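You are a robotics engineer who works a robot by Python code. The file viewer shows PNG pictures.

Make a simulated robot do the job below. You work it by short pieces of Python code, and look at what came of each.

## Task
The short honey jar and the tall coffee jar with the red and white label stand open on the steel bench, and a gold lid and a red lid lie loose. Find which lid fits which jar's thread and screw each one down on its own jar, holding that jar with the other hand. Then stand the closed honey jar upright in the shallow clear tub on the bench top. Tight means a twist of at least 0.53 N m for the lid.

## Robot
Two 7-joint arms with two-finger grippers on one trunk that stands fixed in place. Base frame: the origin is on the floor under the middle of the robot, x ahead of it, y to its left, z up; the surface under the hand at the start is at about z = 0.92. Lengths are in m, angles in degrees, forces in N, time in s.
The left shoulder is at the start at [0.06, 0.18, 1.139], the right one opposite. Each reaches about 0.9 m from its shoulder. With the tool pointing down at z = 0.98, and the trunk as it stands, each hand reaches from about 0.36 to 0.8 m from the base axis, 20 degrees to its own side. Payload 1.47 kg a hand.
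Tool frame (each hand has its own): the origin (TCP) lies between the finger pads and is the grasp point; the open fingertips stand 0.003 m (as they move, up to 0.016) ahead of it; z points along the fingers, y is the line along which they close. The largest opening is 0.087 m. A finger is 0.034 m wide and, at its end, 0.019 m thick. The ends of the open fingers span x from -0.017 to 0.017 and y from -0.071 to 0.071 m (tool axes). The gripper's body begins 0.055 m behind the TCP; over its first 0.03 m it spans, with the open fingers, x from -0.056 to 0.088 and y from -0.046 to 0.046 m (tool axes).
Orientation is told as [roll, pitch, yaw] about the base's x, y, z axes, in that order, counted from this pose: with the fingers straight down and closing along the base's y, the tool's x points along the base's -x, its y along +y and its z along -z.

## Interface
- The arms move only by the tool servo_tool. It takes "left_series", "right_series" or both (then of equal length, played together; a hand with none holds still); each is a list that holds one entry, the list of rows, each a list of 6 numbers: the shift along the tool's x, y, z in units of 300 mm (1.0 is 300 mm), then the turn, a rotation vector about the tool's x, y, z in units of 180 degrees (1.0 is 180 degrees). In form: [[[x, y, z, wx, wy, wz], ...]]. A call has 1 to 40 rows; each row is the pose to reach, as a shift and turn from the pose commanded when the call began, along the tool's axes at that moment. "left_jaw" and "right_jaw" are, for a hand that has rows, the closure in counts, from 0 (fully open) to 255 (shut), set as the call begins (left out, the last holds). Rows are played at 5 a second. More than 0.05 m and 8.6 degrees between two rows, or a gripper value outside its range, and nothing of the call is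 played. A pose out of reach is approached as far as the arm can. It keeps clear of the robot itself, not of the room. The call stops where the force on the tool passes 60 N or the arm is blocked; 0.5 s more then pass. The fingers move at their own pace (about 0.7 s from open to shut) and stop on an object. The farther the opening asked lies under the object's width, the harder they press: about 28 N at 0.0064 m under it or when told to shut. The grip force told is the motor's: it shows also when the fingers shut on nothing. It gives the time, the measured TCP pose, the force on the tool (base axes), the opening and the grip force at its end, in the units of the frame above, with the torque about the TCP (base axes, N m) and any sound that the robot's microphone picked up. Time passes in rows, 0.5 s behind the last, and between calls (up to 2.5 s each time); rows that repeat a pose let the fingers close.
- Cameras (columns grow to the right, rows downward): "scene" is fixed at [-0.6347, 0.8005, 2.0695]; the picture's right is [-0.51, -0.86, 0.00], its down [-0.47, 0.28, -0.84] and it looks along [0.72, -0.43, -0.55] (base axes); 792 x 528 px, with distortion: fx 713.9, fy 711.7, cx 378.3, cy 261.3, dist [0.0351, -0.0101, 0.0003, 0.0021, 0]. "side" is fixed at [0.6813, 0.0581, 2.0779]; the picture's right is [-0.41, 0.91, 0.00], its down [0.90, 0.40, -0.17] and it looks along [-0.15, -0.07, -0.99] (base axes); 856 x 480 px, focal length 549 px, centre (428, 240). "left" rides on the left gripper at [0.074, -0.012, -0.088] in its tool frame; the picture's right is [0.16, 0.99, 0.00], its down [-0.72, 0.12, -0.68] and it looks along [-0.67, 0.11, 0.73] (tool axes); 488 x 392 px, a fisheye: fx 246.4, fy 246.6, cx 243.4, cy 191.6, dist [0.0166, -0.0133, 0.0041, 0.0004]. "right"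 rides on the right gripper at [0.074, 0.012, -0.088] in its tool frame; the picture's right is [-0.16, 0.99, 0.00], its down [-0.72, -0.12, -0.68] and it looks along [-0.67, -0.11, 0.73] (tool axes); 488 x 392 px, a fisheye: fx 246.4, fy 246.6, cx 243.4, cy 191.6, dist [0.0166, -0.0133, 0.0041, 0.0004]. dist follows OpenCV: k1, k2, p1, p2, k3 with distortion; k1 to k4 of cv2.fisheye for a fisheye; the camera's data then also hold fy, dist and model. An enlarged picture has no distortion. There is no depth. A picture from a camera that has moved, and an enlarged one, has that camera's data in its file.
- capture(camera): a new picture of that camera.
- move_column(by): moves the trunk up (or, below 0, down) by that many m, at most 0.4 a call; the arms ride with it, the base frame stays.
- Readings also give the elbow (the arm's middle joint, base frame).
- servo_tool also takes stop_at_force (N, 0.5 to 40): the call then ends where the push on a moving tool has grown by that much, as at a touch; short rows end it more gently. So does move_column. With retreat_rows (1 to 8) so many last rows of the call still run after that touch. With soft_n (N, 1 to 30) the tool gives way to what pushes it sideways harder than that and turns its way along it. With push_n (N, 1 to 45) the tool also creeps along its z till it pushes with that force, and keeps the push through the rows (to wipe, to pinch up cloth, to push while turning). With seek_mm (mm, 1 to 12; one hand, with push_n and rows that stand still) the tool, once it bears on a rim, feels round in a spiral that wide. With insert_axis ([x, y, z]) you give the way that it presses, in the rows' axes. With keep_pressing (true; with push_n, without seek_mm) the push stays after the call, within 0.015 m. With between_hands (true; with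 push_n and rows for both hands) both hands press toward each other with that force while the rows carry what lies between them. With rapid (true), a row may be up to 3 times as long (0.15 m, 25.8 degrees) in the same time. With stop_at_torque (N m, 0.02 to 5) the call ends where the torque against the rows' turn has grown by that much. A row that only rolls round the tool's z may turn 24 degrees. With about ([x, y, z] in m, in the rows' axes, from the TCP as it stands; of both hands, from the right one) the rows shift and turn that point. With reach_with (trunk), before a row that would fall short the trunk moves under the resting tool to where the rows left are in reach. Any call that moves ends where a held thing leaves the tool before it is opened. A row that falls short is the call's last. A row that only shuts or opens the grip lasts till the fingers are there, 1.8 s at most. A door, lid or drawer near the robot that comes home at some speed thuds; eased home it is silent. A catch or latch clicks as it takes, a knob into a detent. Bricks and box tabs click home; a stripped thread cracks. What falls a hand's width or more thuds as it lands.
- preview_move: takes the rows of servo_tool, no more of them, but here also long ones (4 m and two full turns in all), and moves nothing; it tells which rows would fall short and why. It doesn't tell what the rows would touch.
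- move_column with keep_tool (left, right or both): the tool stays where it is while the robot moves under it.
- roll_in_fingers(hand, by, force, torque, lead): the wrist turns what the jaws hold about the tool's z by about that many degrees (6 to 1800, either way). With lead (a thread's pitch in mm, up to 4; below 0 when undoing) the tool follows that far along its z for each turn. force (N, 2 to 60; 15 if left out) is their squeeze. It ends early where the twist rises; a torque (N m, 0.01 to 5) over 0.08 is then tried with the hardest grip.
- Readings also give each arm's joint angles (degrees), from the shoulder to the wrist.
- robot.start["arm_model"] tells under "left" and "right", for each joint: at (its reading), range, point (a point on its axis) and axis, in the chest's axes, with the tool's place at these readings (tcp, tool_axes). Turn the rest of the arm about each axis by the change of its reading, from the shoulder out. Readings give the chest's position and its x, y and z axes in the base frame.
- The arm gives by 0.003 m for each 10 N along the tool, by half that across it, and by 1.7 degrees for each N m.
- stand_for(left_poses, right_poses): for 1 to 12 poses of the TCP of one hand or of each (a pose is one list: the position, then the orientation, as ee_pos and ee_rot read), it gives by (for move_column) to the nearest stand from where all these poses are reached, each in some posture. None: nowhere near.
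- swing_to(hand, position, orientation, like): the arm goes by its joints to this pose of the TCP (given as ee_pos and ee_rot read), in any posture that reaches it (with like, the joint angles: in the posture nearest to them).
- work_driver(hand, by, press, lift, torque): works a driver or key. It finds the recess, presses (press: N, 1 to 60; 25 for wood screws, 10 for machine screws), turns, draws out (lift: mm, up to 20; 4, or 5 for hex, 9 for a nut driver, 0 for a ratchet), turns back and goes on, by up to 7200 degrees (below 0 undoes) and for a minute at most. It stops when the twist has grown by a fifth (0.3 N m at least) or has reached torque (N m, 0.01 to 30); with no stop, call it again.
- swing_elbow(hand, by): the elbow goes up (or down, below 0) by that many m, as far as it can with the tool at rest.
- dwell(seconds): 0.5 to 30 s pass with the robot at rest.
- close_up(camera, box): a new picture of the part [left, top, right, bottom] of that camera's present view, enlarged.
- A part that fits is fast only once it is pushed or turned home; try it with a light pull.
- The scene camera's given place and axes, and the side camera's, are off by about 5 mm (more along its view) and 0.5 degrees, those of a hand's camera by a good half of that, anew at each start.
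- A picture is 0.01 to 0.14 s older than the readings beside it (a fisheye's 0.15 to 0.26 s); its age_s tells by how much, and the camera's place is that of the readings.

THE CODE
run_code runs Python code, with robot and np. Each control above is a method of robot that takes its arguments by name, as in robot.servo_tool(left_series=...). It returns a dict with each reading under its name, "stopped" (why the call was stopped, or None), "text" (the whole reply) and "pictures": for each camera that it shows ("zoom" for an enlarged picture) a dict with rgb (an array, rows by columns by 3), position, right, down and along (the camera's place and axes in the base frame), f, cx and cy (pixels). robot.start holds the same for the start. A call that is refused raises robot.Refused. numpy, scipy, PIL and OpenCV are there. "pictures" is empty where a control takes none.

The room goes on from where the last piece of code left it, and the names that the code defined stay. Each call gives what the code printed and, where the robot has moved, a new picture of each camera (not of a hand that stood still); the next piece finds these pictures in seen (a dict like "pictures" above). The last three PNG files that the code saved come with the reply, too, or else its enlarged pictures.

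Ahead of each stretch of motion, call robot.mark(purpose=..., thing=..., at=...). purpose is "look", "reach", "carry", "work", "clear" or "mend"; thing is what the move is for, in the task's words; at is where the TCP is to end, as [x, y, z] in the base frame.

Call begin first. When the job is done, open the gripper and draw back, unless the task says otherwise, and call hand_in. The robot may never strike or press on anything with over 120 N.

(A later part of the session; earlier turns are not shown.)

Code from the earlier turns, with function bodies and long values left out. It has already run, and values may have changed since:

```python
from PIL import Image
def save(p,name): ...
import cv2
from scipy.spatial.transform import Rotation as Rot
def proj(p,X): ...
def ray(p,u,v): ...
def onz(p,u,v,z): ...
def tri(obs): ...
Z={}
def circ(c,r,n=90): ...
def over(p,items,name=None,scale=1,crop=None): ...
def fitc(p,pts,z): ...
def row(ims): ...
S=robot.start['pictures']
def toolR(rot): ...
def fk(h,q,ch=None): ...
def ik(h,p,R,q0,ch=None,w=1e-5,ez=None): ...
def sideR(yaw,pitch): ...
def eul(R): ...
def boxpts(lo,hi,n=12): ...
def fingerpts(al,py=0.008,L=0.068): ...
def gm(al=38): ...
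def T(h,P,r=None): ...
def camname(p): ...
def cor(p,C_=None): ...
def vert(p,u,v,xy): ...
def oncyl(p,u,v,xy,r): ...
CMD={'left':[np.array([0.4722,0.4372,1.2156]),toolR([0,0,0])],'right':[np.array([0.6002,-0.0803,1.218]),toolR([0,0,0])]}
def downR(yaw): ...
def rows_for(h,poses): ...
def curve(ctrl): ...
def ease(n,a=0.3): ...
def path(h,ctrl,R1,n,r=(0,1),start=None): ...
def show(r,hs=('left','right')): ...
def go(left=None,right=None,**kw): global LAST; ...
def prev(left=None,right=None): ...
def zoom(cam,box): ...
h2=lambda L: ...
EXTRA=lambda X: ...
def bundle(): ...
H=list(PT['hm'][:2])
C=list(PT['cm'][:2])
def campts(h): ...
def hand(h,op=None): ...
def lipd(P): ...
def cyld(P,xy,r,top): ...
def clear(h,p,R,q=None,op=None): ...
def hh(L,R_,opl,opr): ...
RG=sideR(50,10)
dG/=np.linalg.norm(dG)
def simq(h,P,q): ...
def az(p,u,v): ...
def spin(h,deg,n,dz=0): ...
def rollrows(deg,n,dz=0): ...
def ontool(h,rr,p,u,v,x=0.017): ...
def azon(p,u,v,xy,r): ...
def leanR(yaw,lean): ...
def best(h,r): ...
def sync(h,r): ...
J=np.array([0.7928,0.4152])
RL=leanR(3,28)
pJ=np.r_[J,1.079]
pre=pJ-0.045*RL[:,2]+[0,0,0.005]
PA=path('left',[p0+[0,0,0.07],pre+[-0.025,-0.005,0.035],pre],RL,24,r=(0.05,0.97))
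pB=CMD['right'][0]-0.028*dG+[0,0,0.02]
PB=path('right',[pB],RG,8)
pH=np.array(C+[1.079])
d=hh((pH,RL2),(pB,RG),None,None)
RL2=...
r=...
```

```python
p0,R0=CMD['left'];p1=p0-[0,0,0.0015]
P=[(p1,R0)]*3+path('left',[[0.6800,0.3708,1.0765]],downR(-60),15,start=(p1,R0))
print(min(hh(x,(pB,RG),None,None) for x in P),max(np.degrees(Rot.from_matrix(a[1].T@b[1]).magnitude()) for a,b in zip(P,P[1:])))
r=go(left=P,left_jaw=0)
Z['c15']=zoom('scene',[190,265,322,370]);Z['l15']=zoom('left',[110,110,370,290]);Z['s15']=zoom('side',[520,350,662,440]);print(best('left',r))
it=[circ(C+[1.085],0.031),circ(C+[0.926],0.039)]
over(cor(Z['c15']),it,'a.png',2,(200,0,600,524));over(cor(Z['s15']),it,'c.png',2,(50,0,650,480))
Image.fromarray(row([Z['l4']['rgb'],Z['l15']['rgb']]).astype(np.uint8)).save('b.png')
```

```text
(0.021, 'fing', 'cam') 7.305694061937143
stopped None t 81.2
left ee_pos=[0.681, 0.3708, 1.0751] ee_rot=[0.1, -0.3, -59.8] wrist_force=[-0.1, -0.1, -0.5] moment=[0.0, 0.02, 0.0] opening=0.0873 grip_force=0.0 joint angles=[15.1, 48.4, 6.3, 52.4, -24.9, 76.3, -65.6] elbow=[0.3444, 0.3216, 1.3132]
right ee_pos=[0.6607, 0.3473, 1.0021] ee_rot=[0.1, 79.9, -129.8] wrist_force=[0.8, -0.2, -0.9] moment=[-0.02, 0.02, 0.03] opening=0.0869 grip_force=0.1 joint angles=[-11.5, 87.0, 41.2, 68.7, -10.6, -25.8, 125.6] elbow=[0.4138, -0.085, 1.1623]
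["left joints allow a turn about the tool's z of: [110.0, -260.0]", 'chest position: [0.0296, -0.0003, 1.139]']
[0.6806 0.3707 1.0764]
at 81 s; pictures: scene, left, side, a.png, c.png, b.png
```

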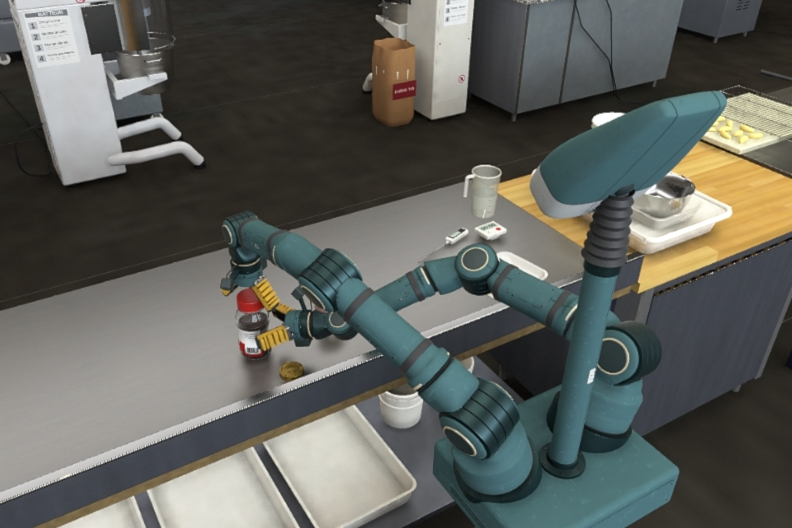

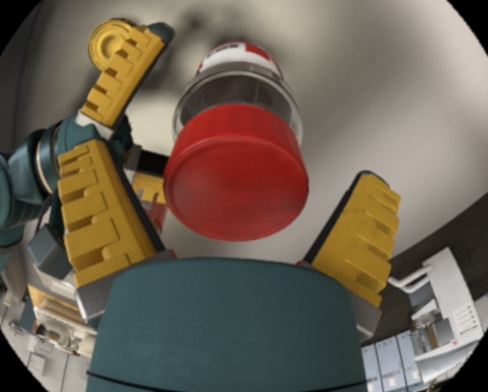

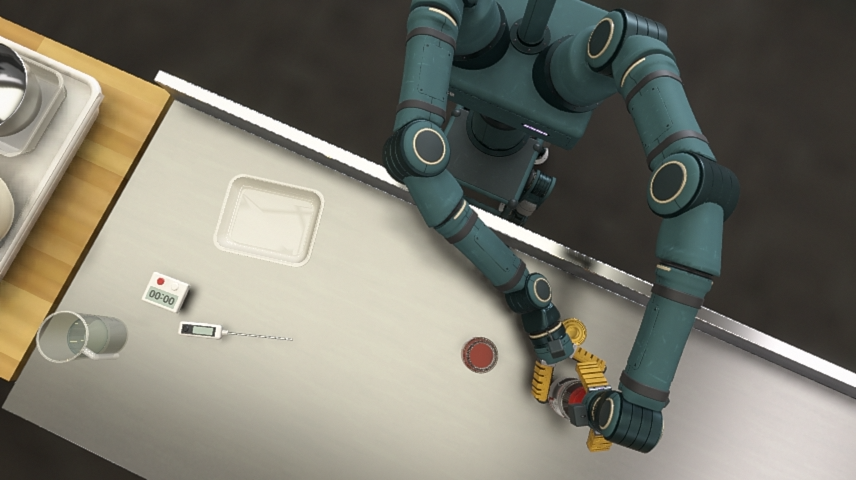

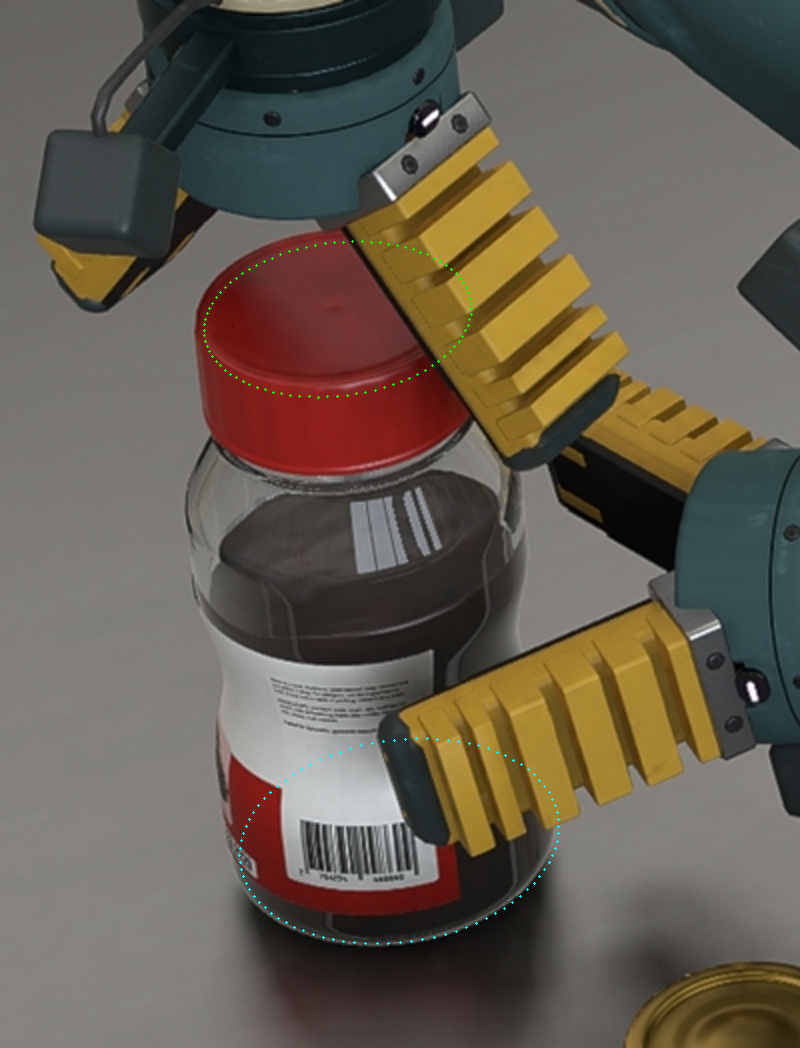

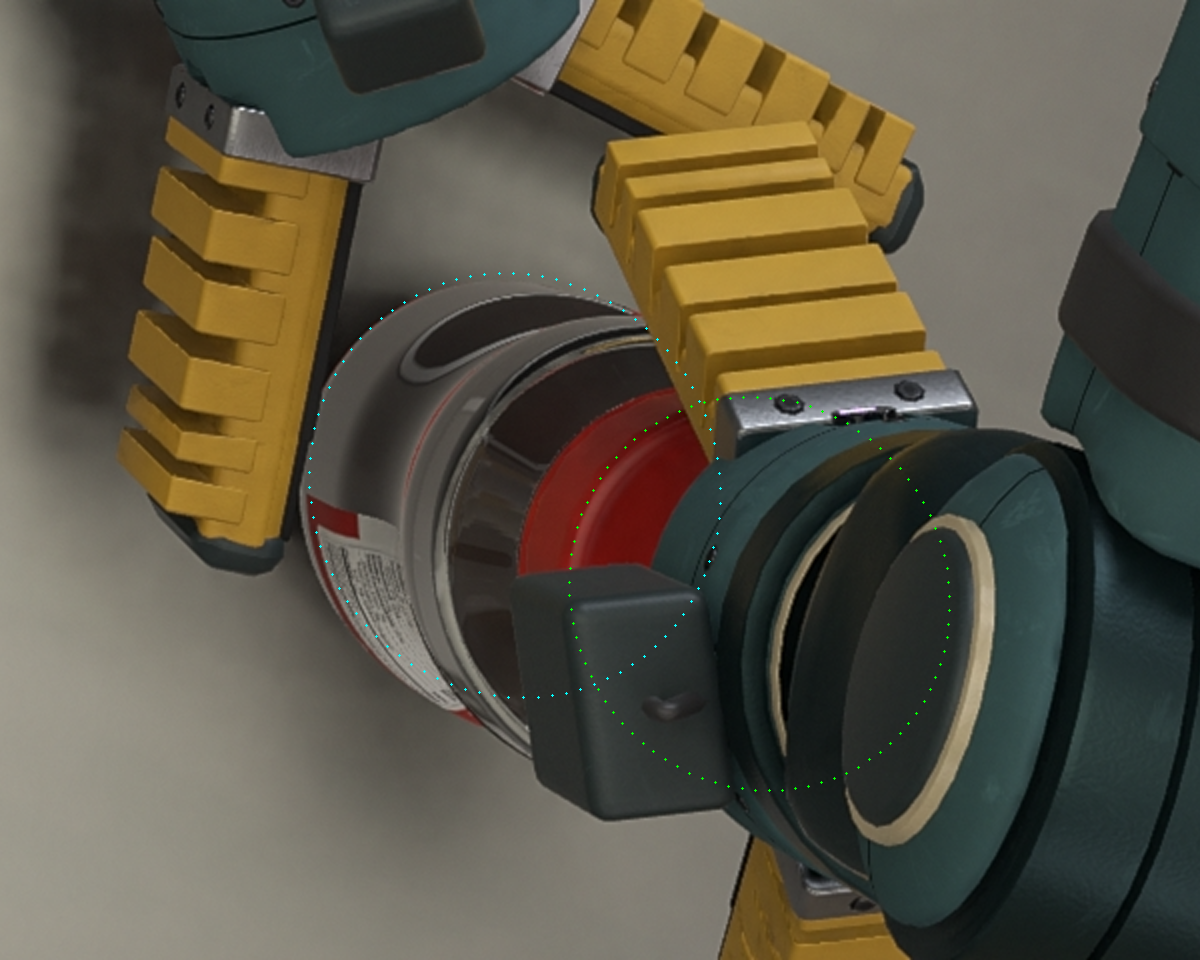

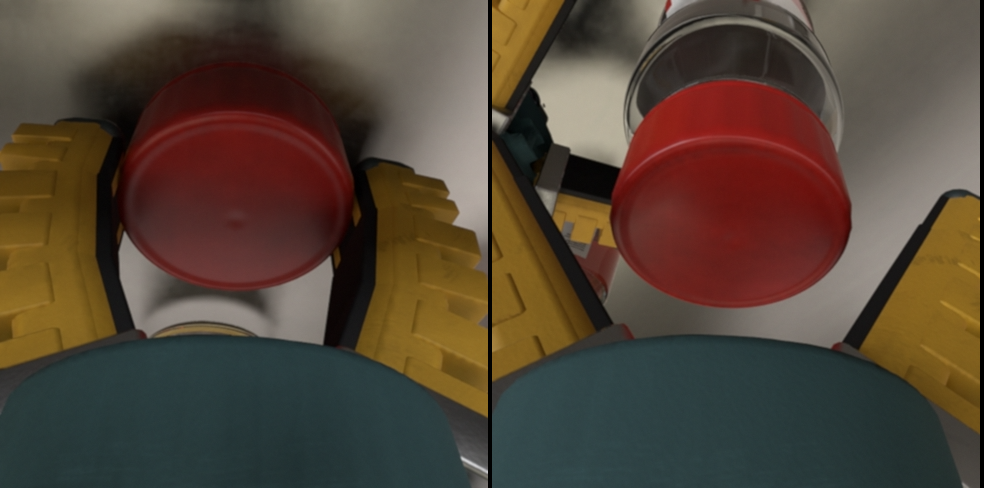

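```python
import os,glob
fs=sorted(glob.glob('*.png'));print([f for f in fs if f[:3] in ('078','079','080','081','082','083','084')])
print('lid in tool',[ (lambda o,d:o+d*(-0.0095-o[2])/d[2])(toolR(r['left_ee_rot']).T@(cor(Z['l15'])['position']-best('left',r)),toolR(r['left_ee_rot']).T@ray(cor(Z['l15']),240,238))])
print(tri([(cor(Z['l15']),240,238),(cor(Z['c15']),200+332/2,306/2)]),onz(cor(Z['c15']),200+332/2,306/2,1.0865))
lf=[f for f in fs if f[:3] in ('080','081','082','083') and 'left' in f]
if lf:
    im=np.array(Image.open(lf[0]).convert('RGB'));Image.fromarray(cv2.resize(im[110:290,60:400],None,fx=4,fy=4,interpolation=cv2.INTER_CUBIC)).save('a.png')
Image.fromarray(cv2.resize(Z['r4']['rgb'].astype(np.uint8)[240:470,40:460],None,fx=3,fy=3,interpolation=cv2.INTER_CUBIC)).save('b.png')
```

```text
[]
lid in tool [array([-0.0023,  0.0014, -0.0095])]
(array([0.6823, 0.3703, 1.0869]), [array([ 0.1, -0.4]), array([ 0.3, -0.3])]) [0.6826 0.3702 1.0865]
at 81 s; pictures: b.png
```

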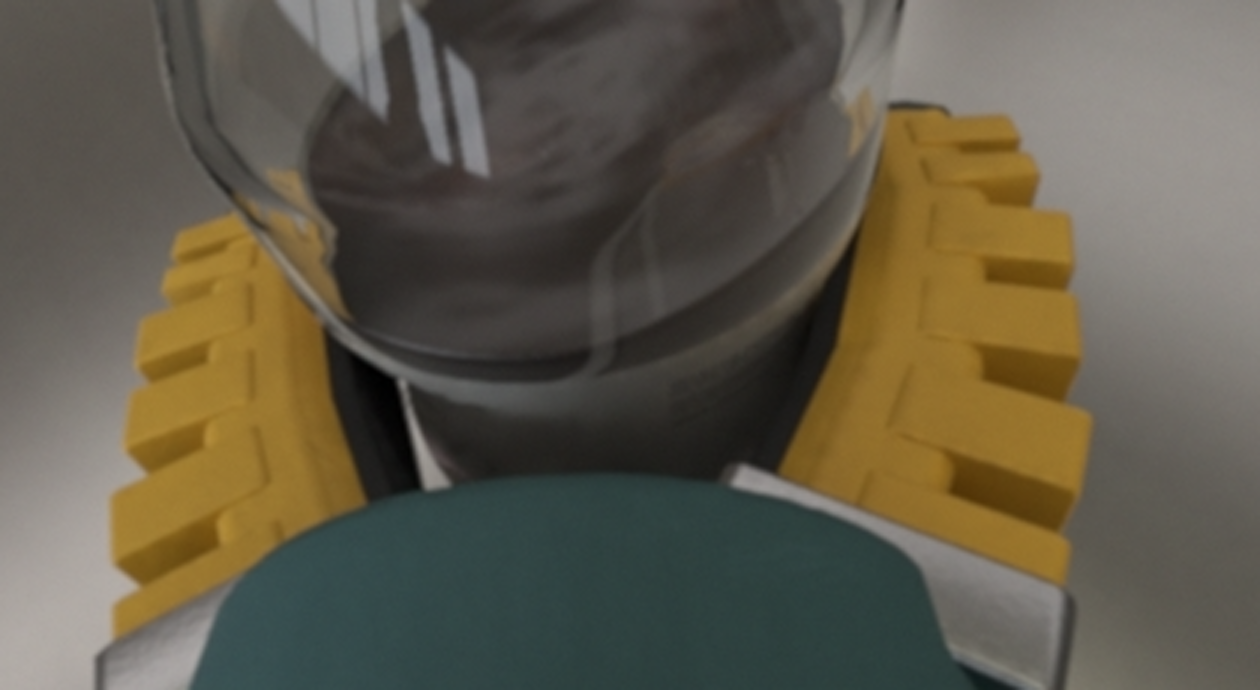

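```python
print(os.getcwd(),os.listdir('.')[:20])
for u,v in [(176,255),(178,205),(200,182),(222,160),(295,258),(294,215),(270,185),(246,158)]: print(ontool('left',robot.start,S['left'],u,v))
Image.fromarray(cv2.resize(Z['r11']['rgb'].astype(np.uint8)[290:440,220:440],None,fx=5,fy=5,interpolation=cv2.INTER_CUBIC)).save('b.png')
```

```text
/workdir/runs/start0 ['now.json', '.link', '.new', 'a.png', '.mark', 'c.png', '.shown', 'printed.txt', 'pics', 'b.png']
[ 0.017  -0.0162 -0.0547]
[ 0.017  -0.0186 -0.0376]
[ 0.017  -0.0134 -0.0262]
[ 0.017  -0.0069 -0.0124]
[ 0.017   0.0151 -0.0524]
[ 0.017   0.0172 -0.0364]
[ 0.017   0.0105 -0.0234]
[ 0.017   0.0022 -0.0091]
at 81 s; pictures: b.png
```

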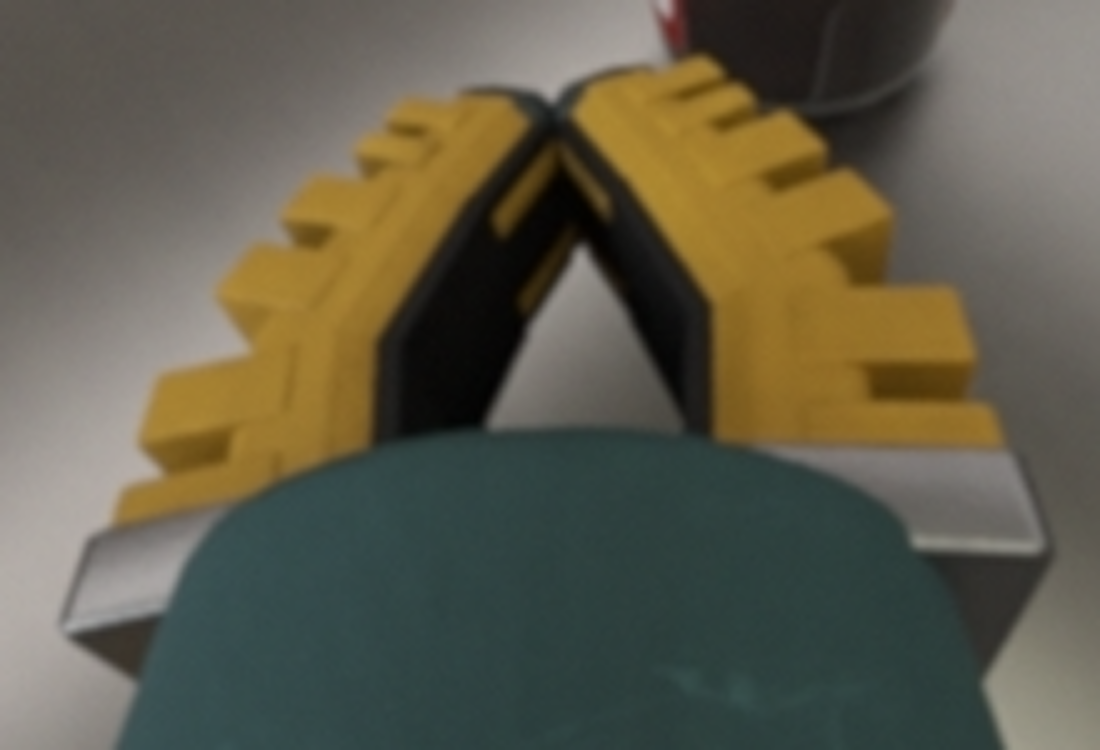

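```python
C2=np.array([0.682,0.3704]);CMD['left'][0]=best('left',r);CMD['right'][0]=best('right',r)
pl=np.r_[C2,1.078]
r=go(left=[(pl,downR(-60))]*3,left_jaw=255)
pl2=np.r_[C2,1.0785]
PL=[(pl2,downR(-60+122*u)) for u in ease(18,0.15)]
pG2=np.r_[C2,0.981]+0.004*RG[:,2]
PR=[tuple(CMD['right'])]*10+path('right',[pG2-0.015*dG+[0,0,0.004],pG2],RG,8)
print(min(hh(a,b,0.063,None) for a,b in zip(PL,PR)),clear('right',pG2,RG))
if abs(r['left_opening']-0.063)<0.003:
    r=go(left=PL,right=PR)
    print(best('left',r),best('right',r),pG2)
    if not r['stopped']: r=go(right=[(pG2,RG)],right_jaw=255)
R16=r
Z['c16']=zoom('scene',[190,265,322,370]);Z['s16']=zoom('side',[510,350,652,440]);Z['r16']=zoom('right',[90,100,400,300])
```

```text
stopped None t 83.4
left ee_pos=[0.6808, 0.371, 1.0771] ee_rot=[0.0, -0.3, -59.8] wrist_force=[0.4, 0.4, -0.2] moment=[0.01, -0.03, 0.01] opening=0.0641 grip_force=24.6 joint angles=[14.9, 48.7, 6.3, 51.6, -24.8, 77.1, -65.7] elbow=[0.348, 0.3196, 1.3141]
right ee_pos=[0.6609, 0.3474, 1.002] ee_rot=[0.0, 79.9, -129.9] wrist_force=[0.6, -0.1, -0.3] moment=[-0.02, 0.0, 0.02] opening=0.0869 grip_force=0.1 joint angles=[-11.5, 87.0, 41.2, 68.7, -10.6, -25.8, 125.6] elbow=[0.4138, -0.085, 1.1623]
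["left joints allow a turn about the tool's z of: [110.0, -260.0]", 'chest position: [0.0298, -0.0002, 1.139]']
(0.035, 'fing', 'body') {'bench': 0.017, 'lip': 0.114, 'honey': 0.056, 'coffee': 0.0, 'gold': 0.023}
stopped None t 87.3
left ee_pos=[0.6808, 0.3704, 1.0792] ee_rot=[-0.2, 0.0, 62.1] wrist_force=[0.1, -0.7, -5.5] moment=[0.01, 0.05, 0.0] opening=0.0641 grip_force=24.3 joint angles=[5.1, 49.2, -16.3, 51.6, -7.1, 74.8, 48.3] elbow=[0.3547, 0.2875, 1.3273]
right ee_pos=[0.6837, 0.3749, 0.9791] ee_rot=[0.0, 79.9, -129.9] wrist_force=[-0.2, 0.5, 0.1] moment=[-0.01, 0.0, -0.02] opening=0.0869 grip_force=0.0 joint angles=[-15.0, 95.1, 44.1, 53.5, -15.7, -18.8, 126.7] elbow=[0.4002, -0.0468, 1.1247]
["left joints allow a turn about the tool's z of: [240.0, -140.0]", "right joints allow a turn about the tool's z of: [130.0, -360.0]", 'chest position: [0.0299, -0.0002, 1.139]']
[0.681  0.3703 1.0801] [0.6839 0.374  0.9798] [0.6845 0.3734 0.9803]
stopped None t 88.8
left ee_pos=[0.6811, 0.3699, 1.0783] ee_rot=[-0.3, 0.1, 62.2] wrist_force=[-0.2, 0.4, -3.8] moment=[-0.03, 0.08, 0.09] opening=0.0641 grip_force=24.8 joint angles=[5.1, 49.2, -16.3, 51.7, -7.1, 74.9, 48.4] elbow=[0.3547, 0.2875, 1.3273]
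right ee_pos=[0.6844, 0.3727, 0.9794] ee_rot=[0.6, 79.9, -129.3] wrist_force=[0.8, -0.5, -0.3] moment=[0.0, -0.02, -0.08] opening=0.0756 grip_force=24.3 joint angles=[-15.1, 95.0, 43.9, 53.7, -15.2, -19.1, 126.5] elbow=[0.4002, -0.0477, 1.1254]
["right joints allow a turn about the tool's z of: [130.0, -360.0]", 'chest position: [0.0299, -0.0002, 1.139]']
at 89 s; pictures: scene, right, left, side, 108_zoom.png, 109_zoom.png, 110_zoom.png
```

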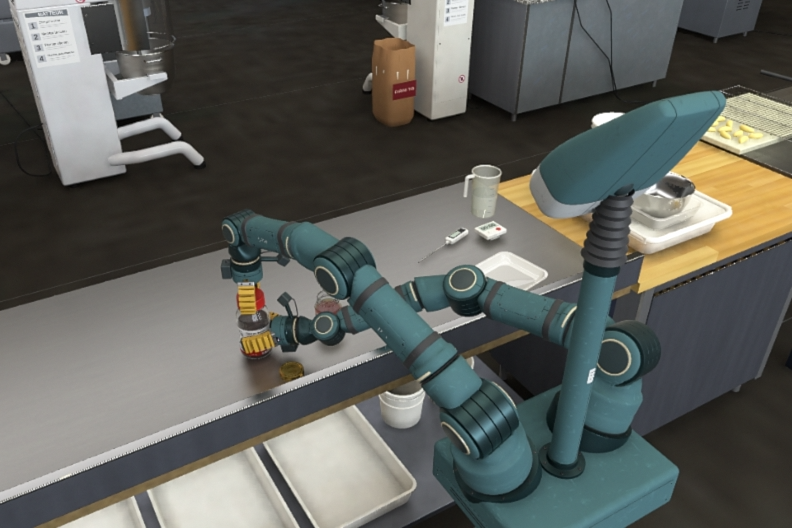

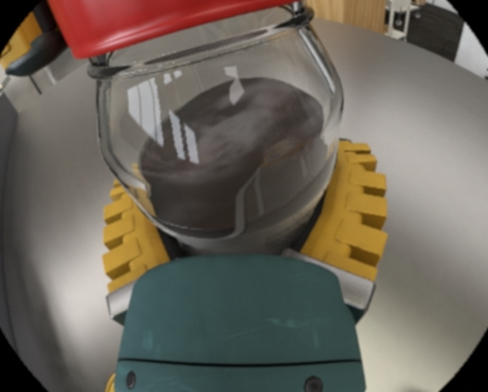

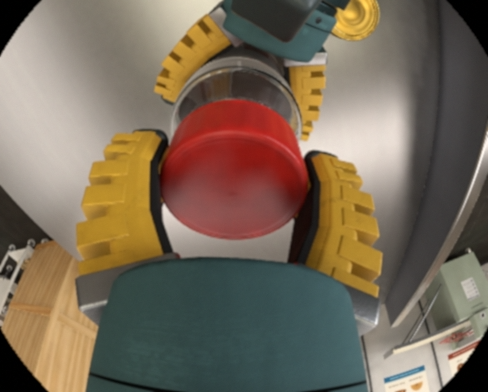

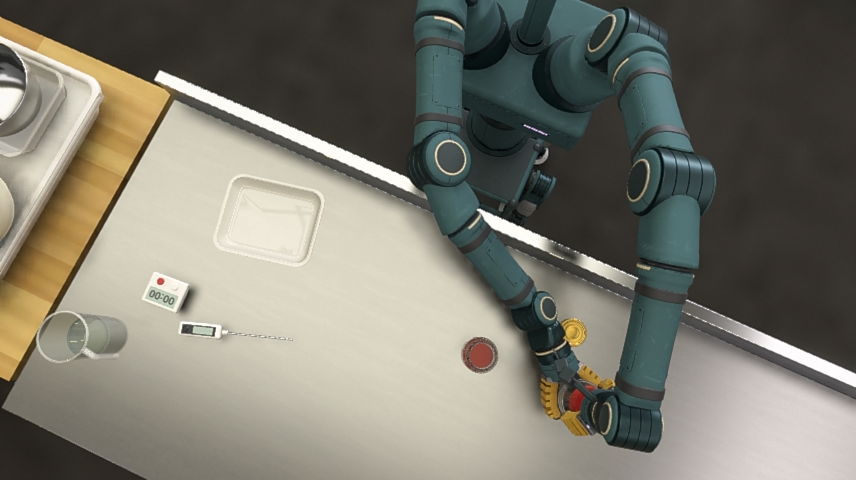

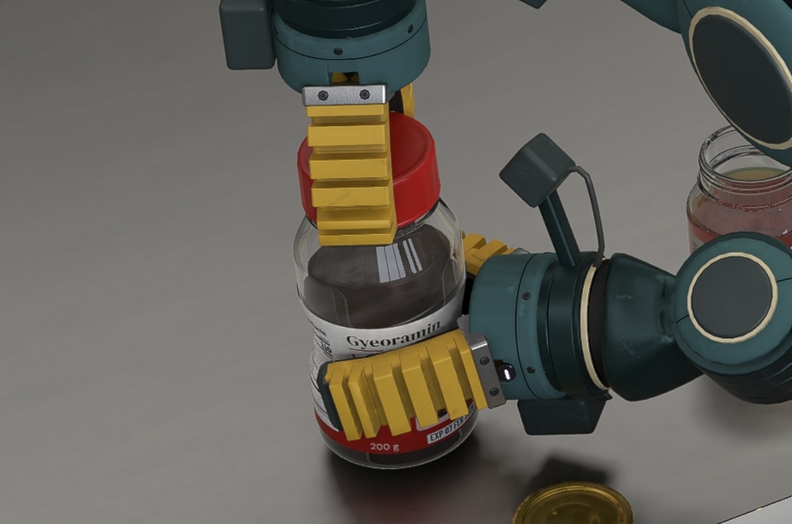

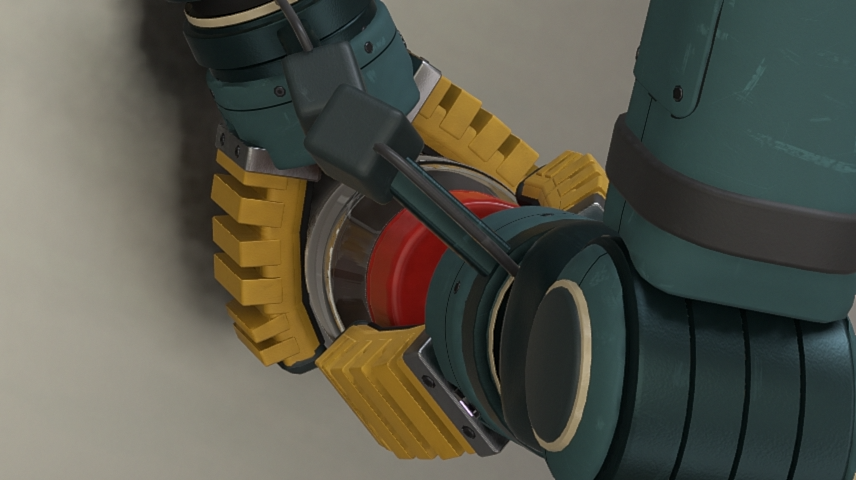

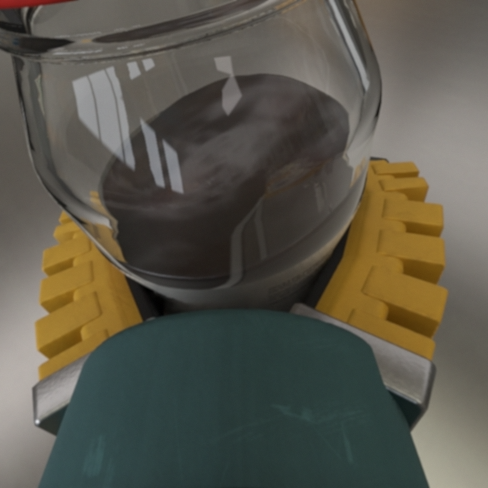

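```python
robot.mark(purpose='work',thing='red lid on the coffee jar',at=[0.681,0.370,1.077])
def twist(deg,n,pre=0,post=3,**kw):
    rows=[[0.]*6]*pre+rollrows(deg,n)[0];rows=rows+[rows[-1]]*post
    r=robot.servo_tool(left_series=[rows],**kw);show(r);sync('left',r);return r
r=twist(5,5,pre=3,push_n=14,stop_at_torque=0.6)
Z['c17']=zoom('scene',[190,265,322,370]);
```

```text
stopped None t 92.1
left ee_pos=[0.6806, 0.3711, 1.0753] ee_rot=[-0.5, -0.4, 58.2] wrist_force=[1.8, 2.6, 14.6] moment=[0.04, 0.11, 0.49] opening=0.0644 grip_force=24.6 joint angles=[5.6, 49.3, -15.7, 52.0, -7.7, 73.9, 44.6] elbow=[0.3581, 0.287, 1.3254]
right ee_pos=[0.683, 0.3732, 0.9788] ee_rot=[-1.3, 80.2, -132.2] wrist_force=[-1.9, -2.7, -2.4] moment=[0.24, -0.06, -0.52] opening=0.0724 grip_force=23.6 joint angles=[-15.2, 95.3, 43.9, 53.7, -14.9, -20.1, 126.6] elbow=[0.4006, -0.0453, 1.1201]
["left joints allow a turn about the tool's z of: [230.0, -140.0]", 'chest position: [0.029, -0.001, 1.1375]']
at 92 s; pictures: scene, right, left, side, 113_zoom.png
```

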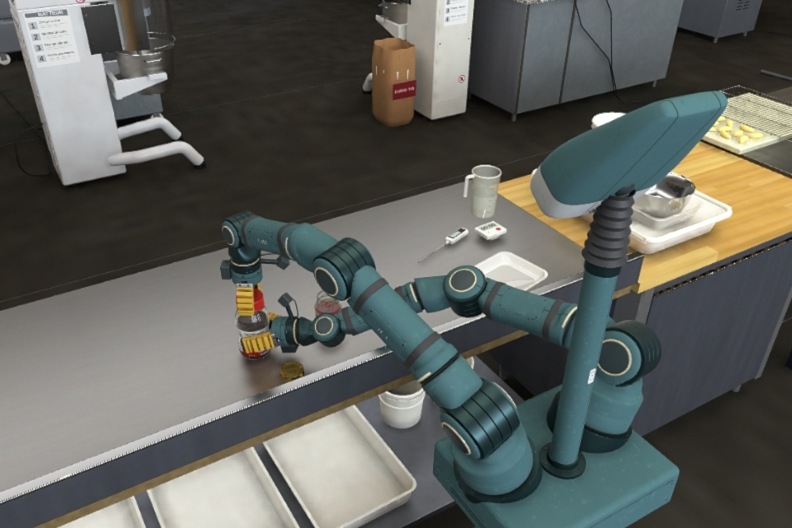

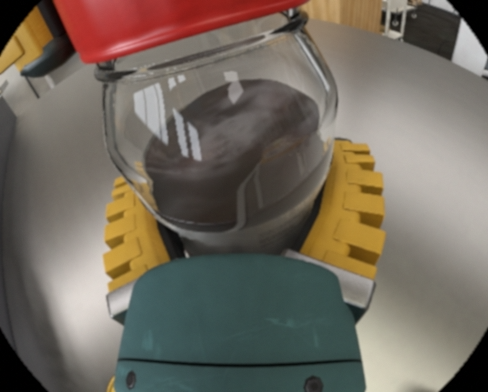

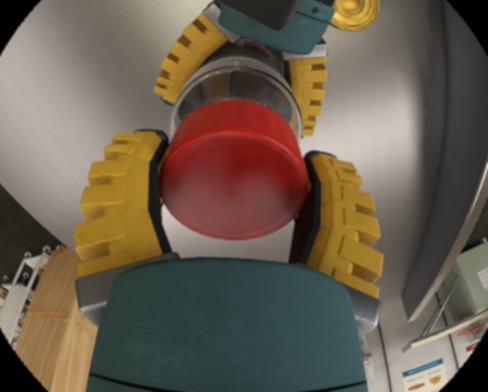

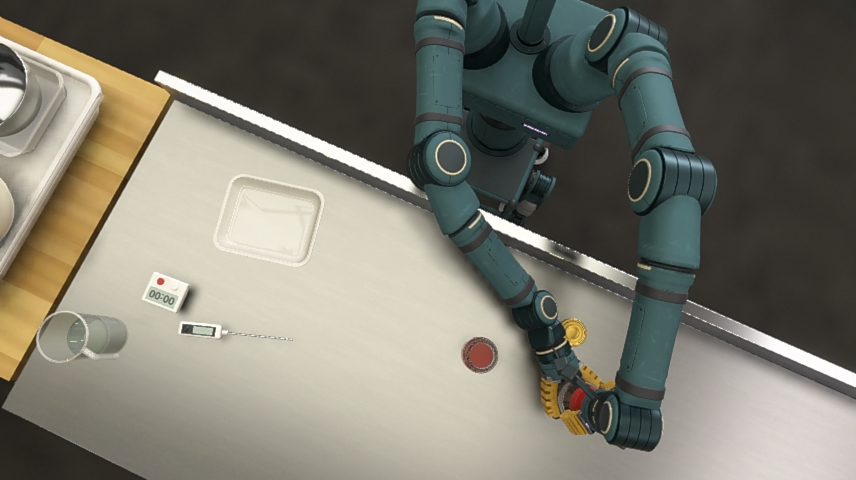

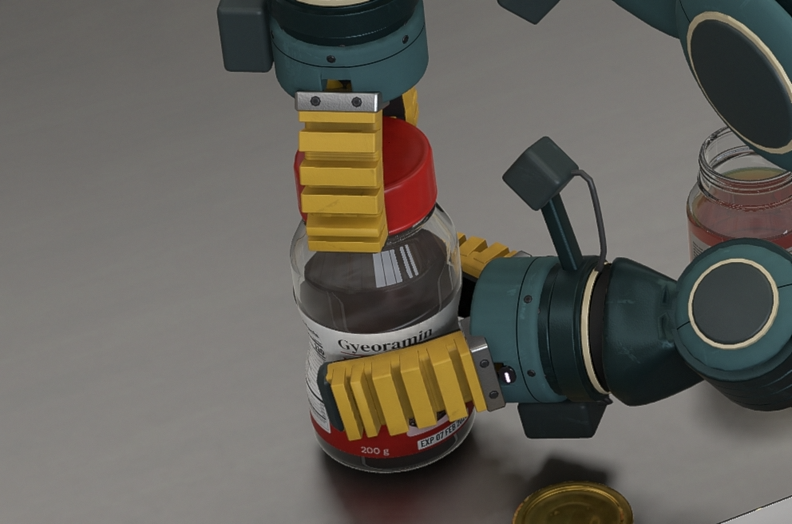

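```python
r=twist(5,5,pre=3,post=2,push_n=25,stop_at_torque=0.2)
Z['c18']=zoom('scene',[190,265,322,370]);
Image.fromarray(cv2.resize(row([Z[k]['rgb'][90:490,280:500] for k in('c16','c17','c18')]).astype(np.uint8),None,fx=2,fy=2,interpolation=cv2.INTER_CUBIC)).save('a.png')
```

```text
stopped stopped in row 6 (left hand): the torque grew by the amount asked; the commanded pose is now the measured one t 93.8
left ee_pos=[0.6837, 0.3724, 1.0761] ee_rot=[-0.2, -0.5, 56.8] wrist_force=[0.1, 0.3, 3.1] moment=[0.01, 0.01, -0.01] opening=0.0644 grip_force=24.3 joint angles=[5.6, 49.3, -15.5, 51.8, -8.0, 73.9, 43.3] elbow=[0.3575, 0.2887, 1.3184]
right ee_pos=[0.6841, 0.3736, 0.9792] ee_rot=[-2.4, 80.3, -133.2] wrist_force=[0.8, -0.2, 0.4] moment=[0.05, 0.02, -0.03] opening=0.0714 grip_force=22.6 joint angles=[-15.2, 95.3, 44.0, 53.7, -14.8, -20.2, 126.6] elbow=[0.4006, -0.0453, 1.1201]
["left joints allow a turn about the tool's z of: [230.0, -140.0]", 'chest position: [0.0293, -0.0006, 1.1373]', 'stopped in row 6 (left hand): the torque grew by the amount asked; the commanded pose is now the measured one']
at 94 s; pictures: scene, side, a.png
```

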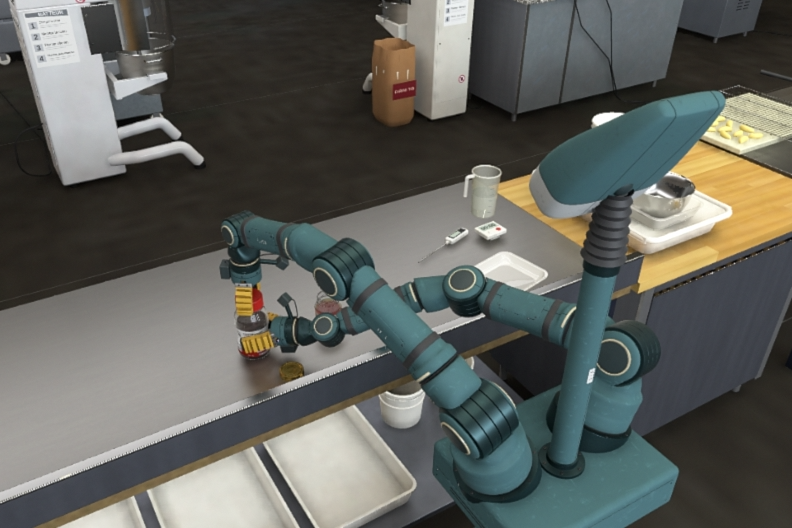

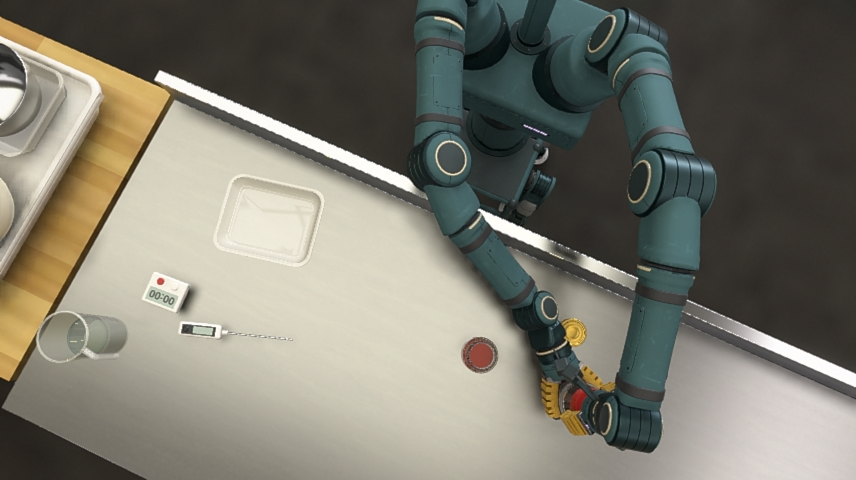

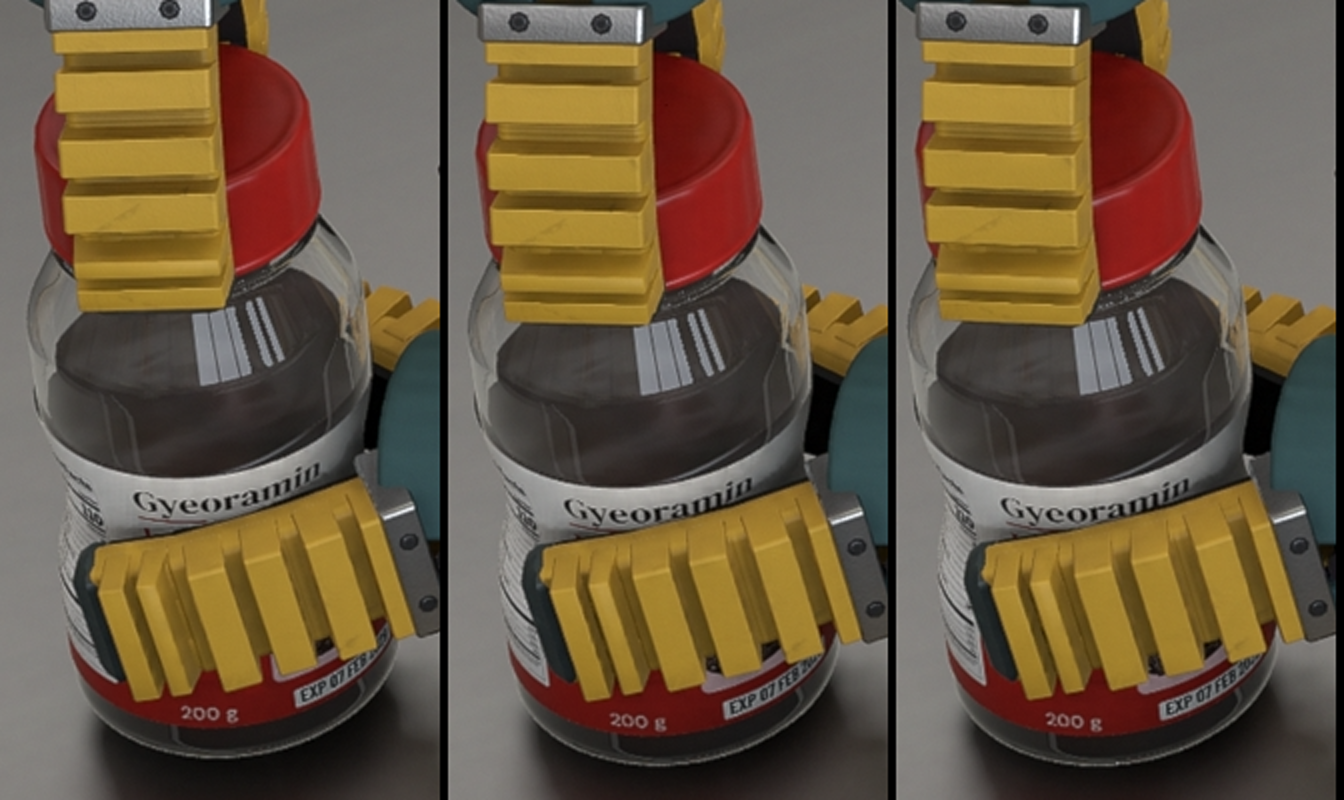

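```python
r=twist(4.5,3,pre=2,post=3,push_n=24,stop_at_torque=0.9)
Z['c19']=zoom('scene',[190,265,322,370]);
```

```text
stopped None t 96.4
left ee_pos=[0.6823, 0.3726, 1.0746] ee_rot=[-0.6, -0.7, 53.9] wrist_force=[2.6, 0.8, 25.3] moment=[0.13, 0.26, 0.62] opening=0.0656 grip_force=24.0 joint angles=[6.0, 49.6, -14.9, 51.7, -8.3, 73.7, 40.5] elbow=[0.3609, 0.2912, 1.3186]
right ee_pos=[0.6813, 0.3712, 0.9782] ee_rot=[-2.0, 80.2, -133.7] wrist_force=[-2.1, -2.3, 0.7] moment=[-0.01, 0.05, -0.48] opening=0.0707 grip_force=25.9 joint angles=[-15.5, 95.0, 43.1, 54.0, -13.2, -21.3, 126.1] elbow=[0.4027, -0.0456, 1.1248]
["left joints allow a turn about the tool's z of: [230.0, -150.0]", 'chest position: [0.0296, 0.0005, 1.1373]']
at 96 s; pictures: scene, side, 119_zoom.png
```

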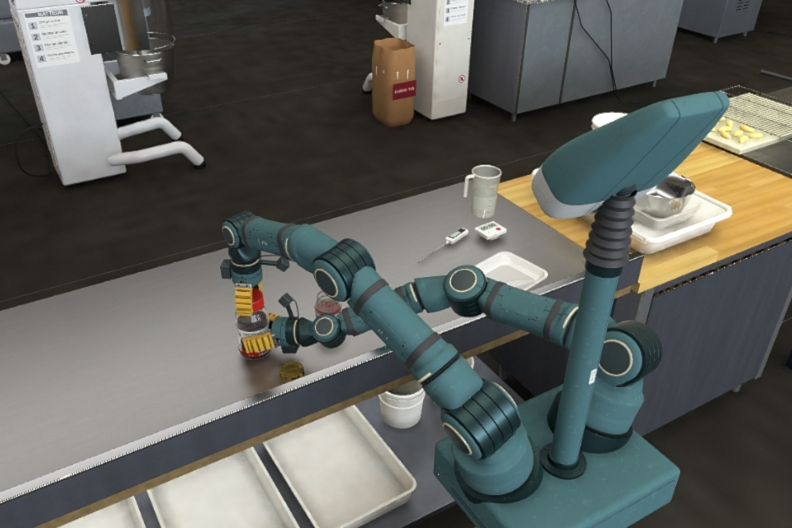

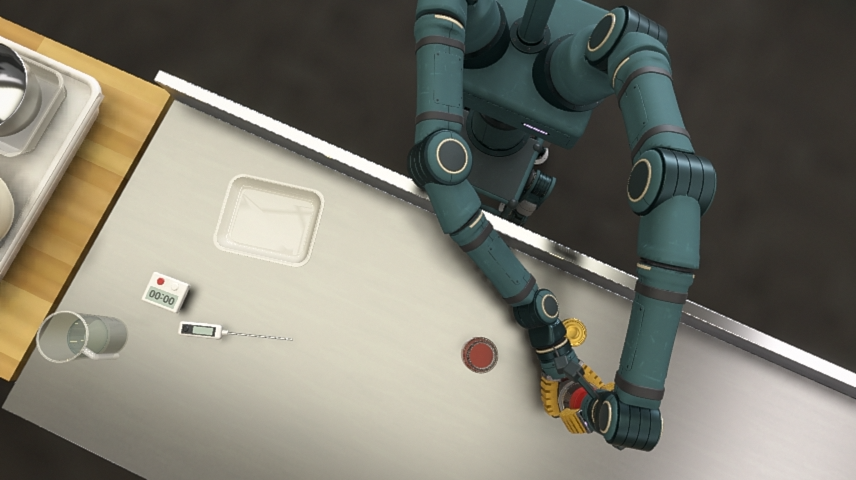

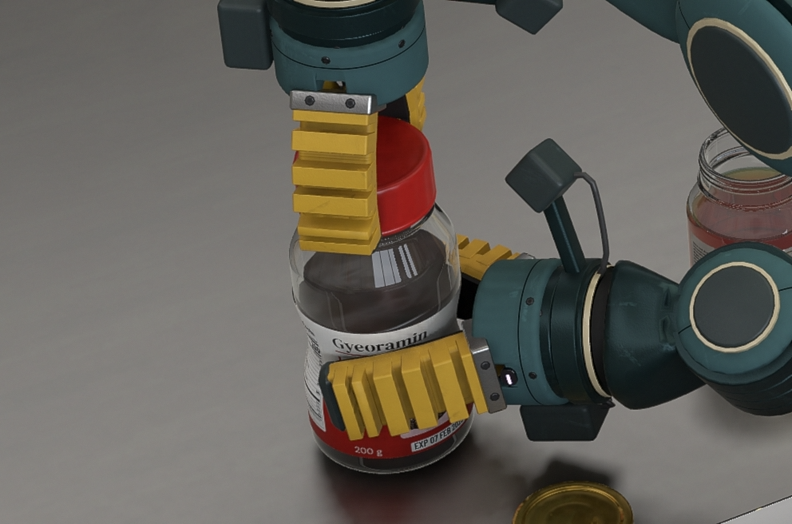

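```python
R19=r
q=cor(Z['tub2']);save(Z['tub2'],'t.png')
zr=0.946
rim=[onz(q,u,v,zr) for u,v in [(320,40),(620,104),(664,160),(608,395),(528,444),(218,373),(182,300),(246,88)]]
print(np.array(rim))
TC=np.mean(rim,0)[:2];ax=(rim[1]-rim[0]+rim[4]-rim[5])[:2];ax/=np.linalg.norm(ax);ay=np.array([-ax[1],ax[0]])
tl=lambda P:np.c_[(np.atleast_2d(P)[:,:2]-TC)@ax,(np.atleast_2d(P)[:,:2]-TC)@ay]
print(TC,np.degrees(np.arctan2(ax[1],ax[0])),tl(np.array(rim)))
print('inner rim',tl(np.array([onz(q,u,v,zr) for u,v in [(470,86),(622,280),(375,394),(230,195)]])))
print('floor',tl(np.array([onz(q,u,v,0.922) for u,v in [(470,135),(595,280),(410,366),(280,215)]])))
for pit,z0 in [(8,0.975),(12,0.969),(15,0.965),(15,0.973),(18,0.961),(18,0.973),(22,0.957),(22,0.97),(26,0.955)]:
    R=sideR(50,pit);p=np.array(H+[z0])-0.004*R[:,2]
    print(pit,z0,clear('right',p,R)['bench'],'cam side',[int(1000*hh((np.array(H+[1.019]),downR(y)),(p,R),0.072,0.069)[0]) for y in range(-10,121,10)],'box side',[int(1000*hh((np.array(H+[1.019]),downR(y-180)),(p,R),0.072,0.069)[0]) for y in range(-10,121,10)])
```

```text
[[ 0.54   -0.4325  0.946 ]
 [ 0.5085 -0.2847  0.946 ]
 [ 0.5248 -0.2529  0.946 ]
 [ 0.6389 -0.2265  0.946 ]
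 [ 0.6756 -0.2506  0.946 ]
 [ 0.7061 -0.4007  0.946 ]
 [ 0.6819 -0.433   0.946 ]
 [ 0.5763 -0.4542  0.946 ]]
[ 0.6065 -0.3419] 101.74907372250286 [[-0.0752  0.0836]
 [ 0.076   0.0843]
 [ 0.1038  0.0619]
 [ 0.1064 -0.0552]
 [ 0.0753 -0.0862]
 [-0.0779 -0.0855]
 [-0.1046 -0.0552]
 [-0.1038  0.0524]]
inner rim [[ 0.0024  0.0771]
 [ 0.0989  0.0002]
 [-0.002  -0.0789]
 [-0.0965 -0.0006]]
floor [[ 0.001   0.0579]
 [ 0.08    0.0007]
 [ 0.0028 -0.0603]
 [-0.0797 -0.0016]]
8 0.975 0.01 cam side [2, 5, 7, 7, 8, 8, 8, 9, 8, 7, 7, 5, 2, 3] box side [2, 5, 7, 7, 8, 10, 10, 10, 8, 7, 7, 5, 2, 3]
12 0.969 0.01 cam side [3, 4, 10, 9, 12, 10, 10, 10, 11, 9, 10, 4, 3, 1] box side [3, 4, 10, 9, 12, 13, 15, 13, 12, 9, 10, 4, 3, 1]
15 0.965 0.01 cam side [3, 3, 9, 11, 13, 13, 13, 13, 13, 11, 9, 3, 3, 2] box side [3, 3, 9, 11, 13, 12, 13, 12, 11, 11, 9, 3, 3, 2]
15 0.973 0.018 cam side [2, 2, 4, 3, 6, 6, 7, 6, 6, 3, 4, 2, 2, 2] box side [2, 2, 4, 3, 6, 8, 9, 8, 6, 3, 4, 2, 2, 2]
18 0.961 0.011 cam side [2, 3, 9, 12, 15, 16, 17, 16, 15, 12, 9, 3, 2, 3] box side [2, 3, 9, 12, 9, 7, 7, 7, 6, 9, 9, 3, 2, 3]
18 0.973 0.023 cam side [3, 2, 2, 1, 4, 6, 6, 6, 4, 1, 2, 2, 3, 2] box side [3, 2, 2, 1, 4, 2, 2, 2, 2, 1, 2, 2, 3, 2]
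22 0.957 0.013 cam side [1, 2, 2, 11, 15, 15, 15, 15, 15, 12, 7, 2, 1, 1] box side [1, 2, 2, 11, 6, 3, 1, 2, 2, 0, 4, 2, 1, 1]
22 0.97 0.026 cam side [1, 1, 2, 3, 4, 6, 8, 6, 4, 3, 2, 1, 1, 2] box side [1, 1, 2, 3, 3, 3, 3, 3, 2, 2, 2, 1, 1, 2]
26 0.955 0.017 cam side [1, 1, 2, 4, 8, 7, 7, 8, 8, 8, 4, 2, 1, 1] box side [1, 1, 2, 4, 3, 3, 1, 1, 1, 2, 1, 2, 1, 1]
at 96 s; pictures: t.png
```

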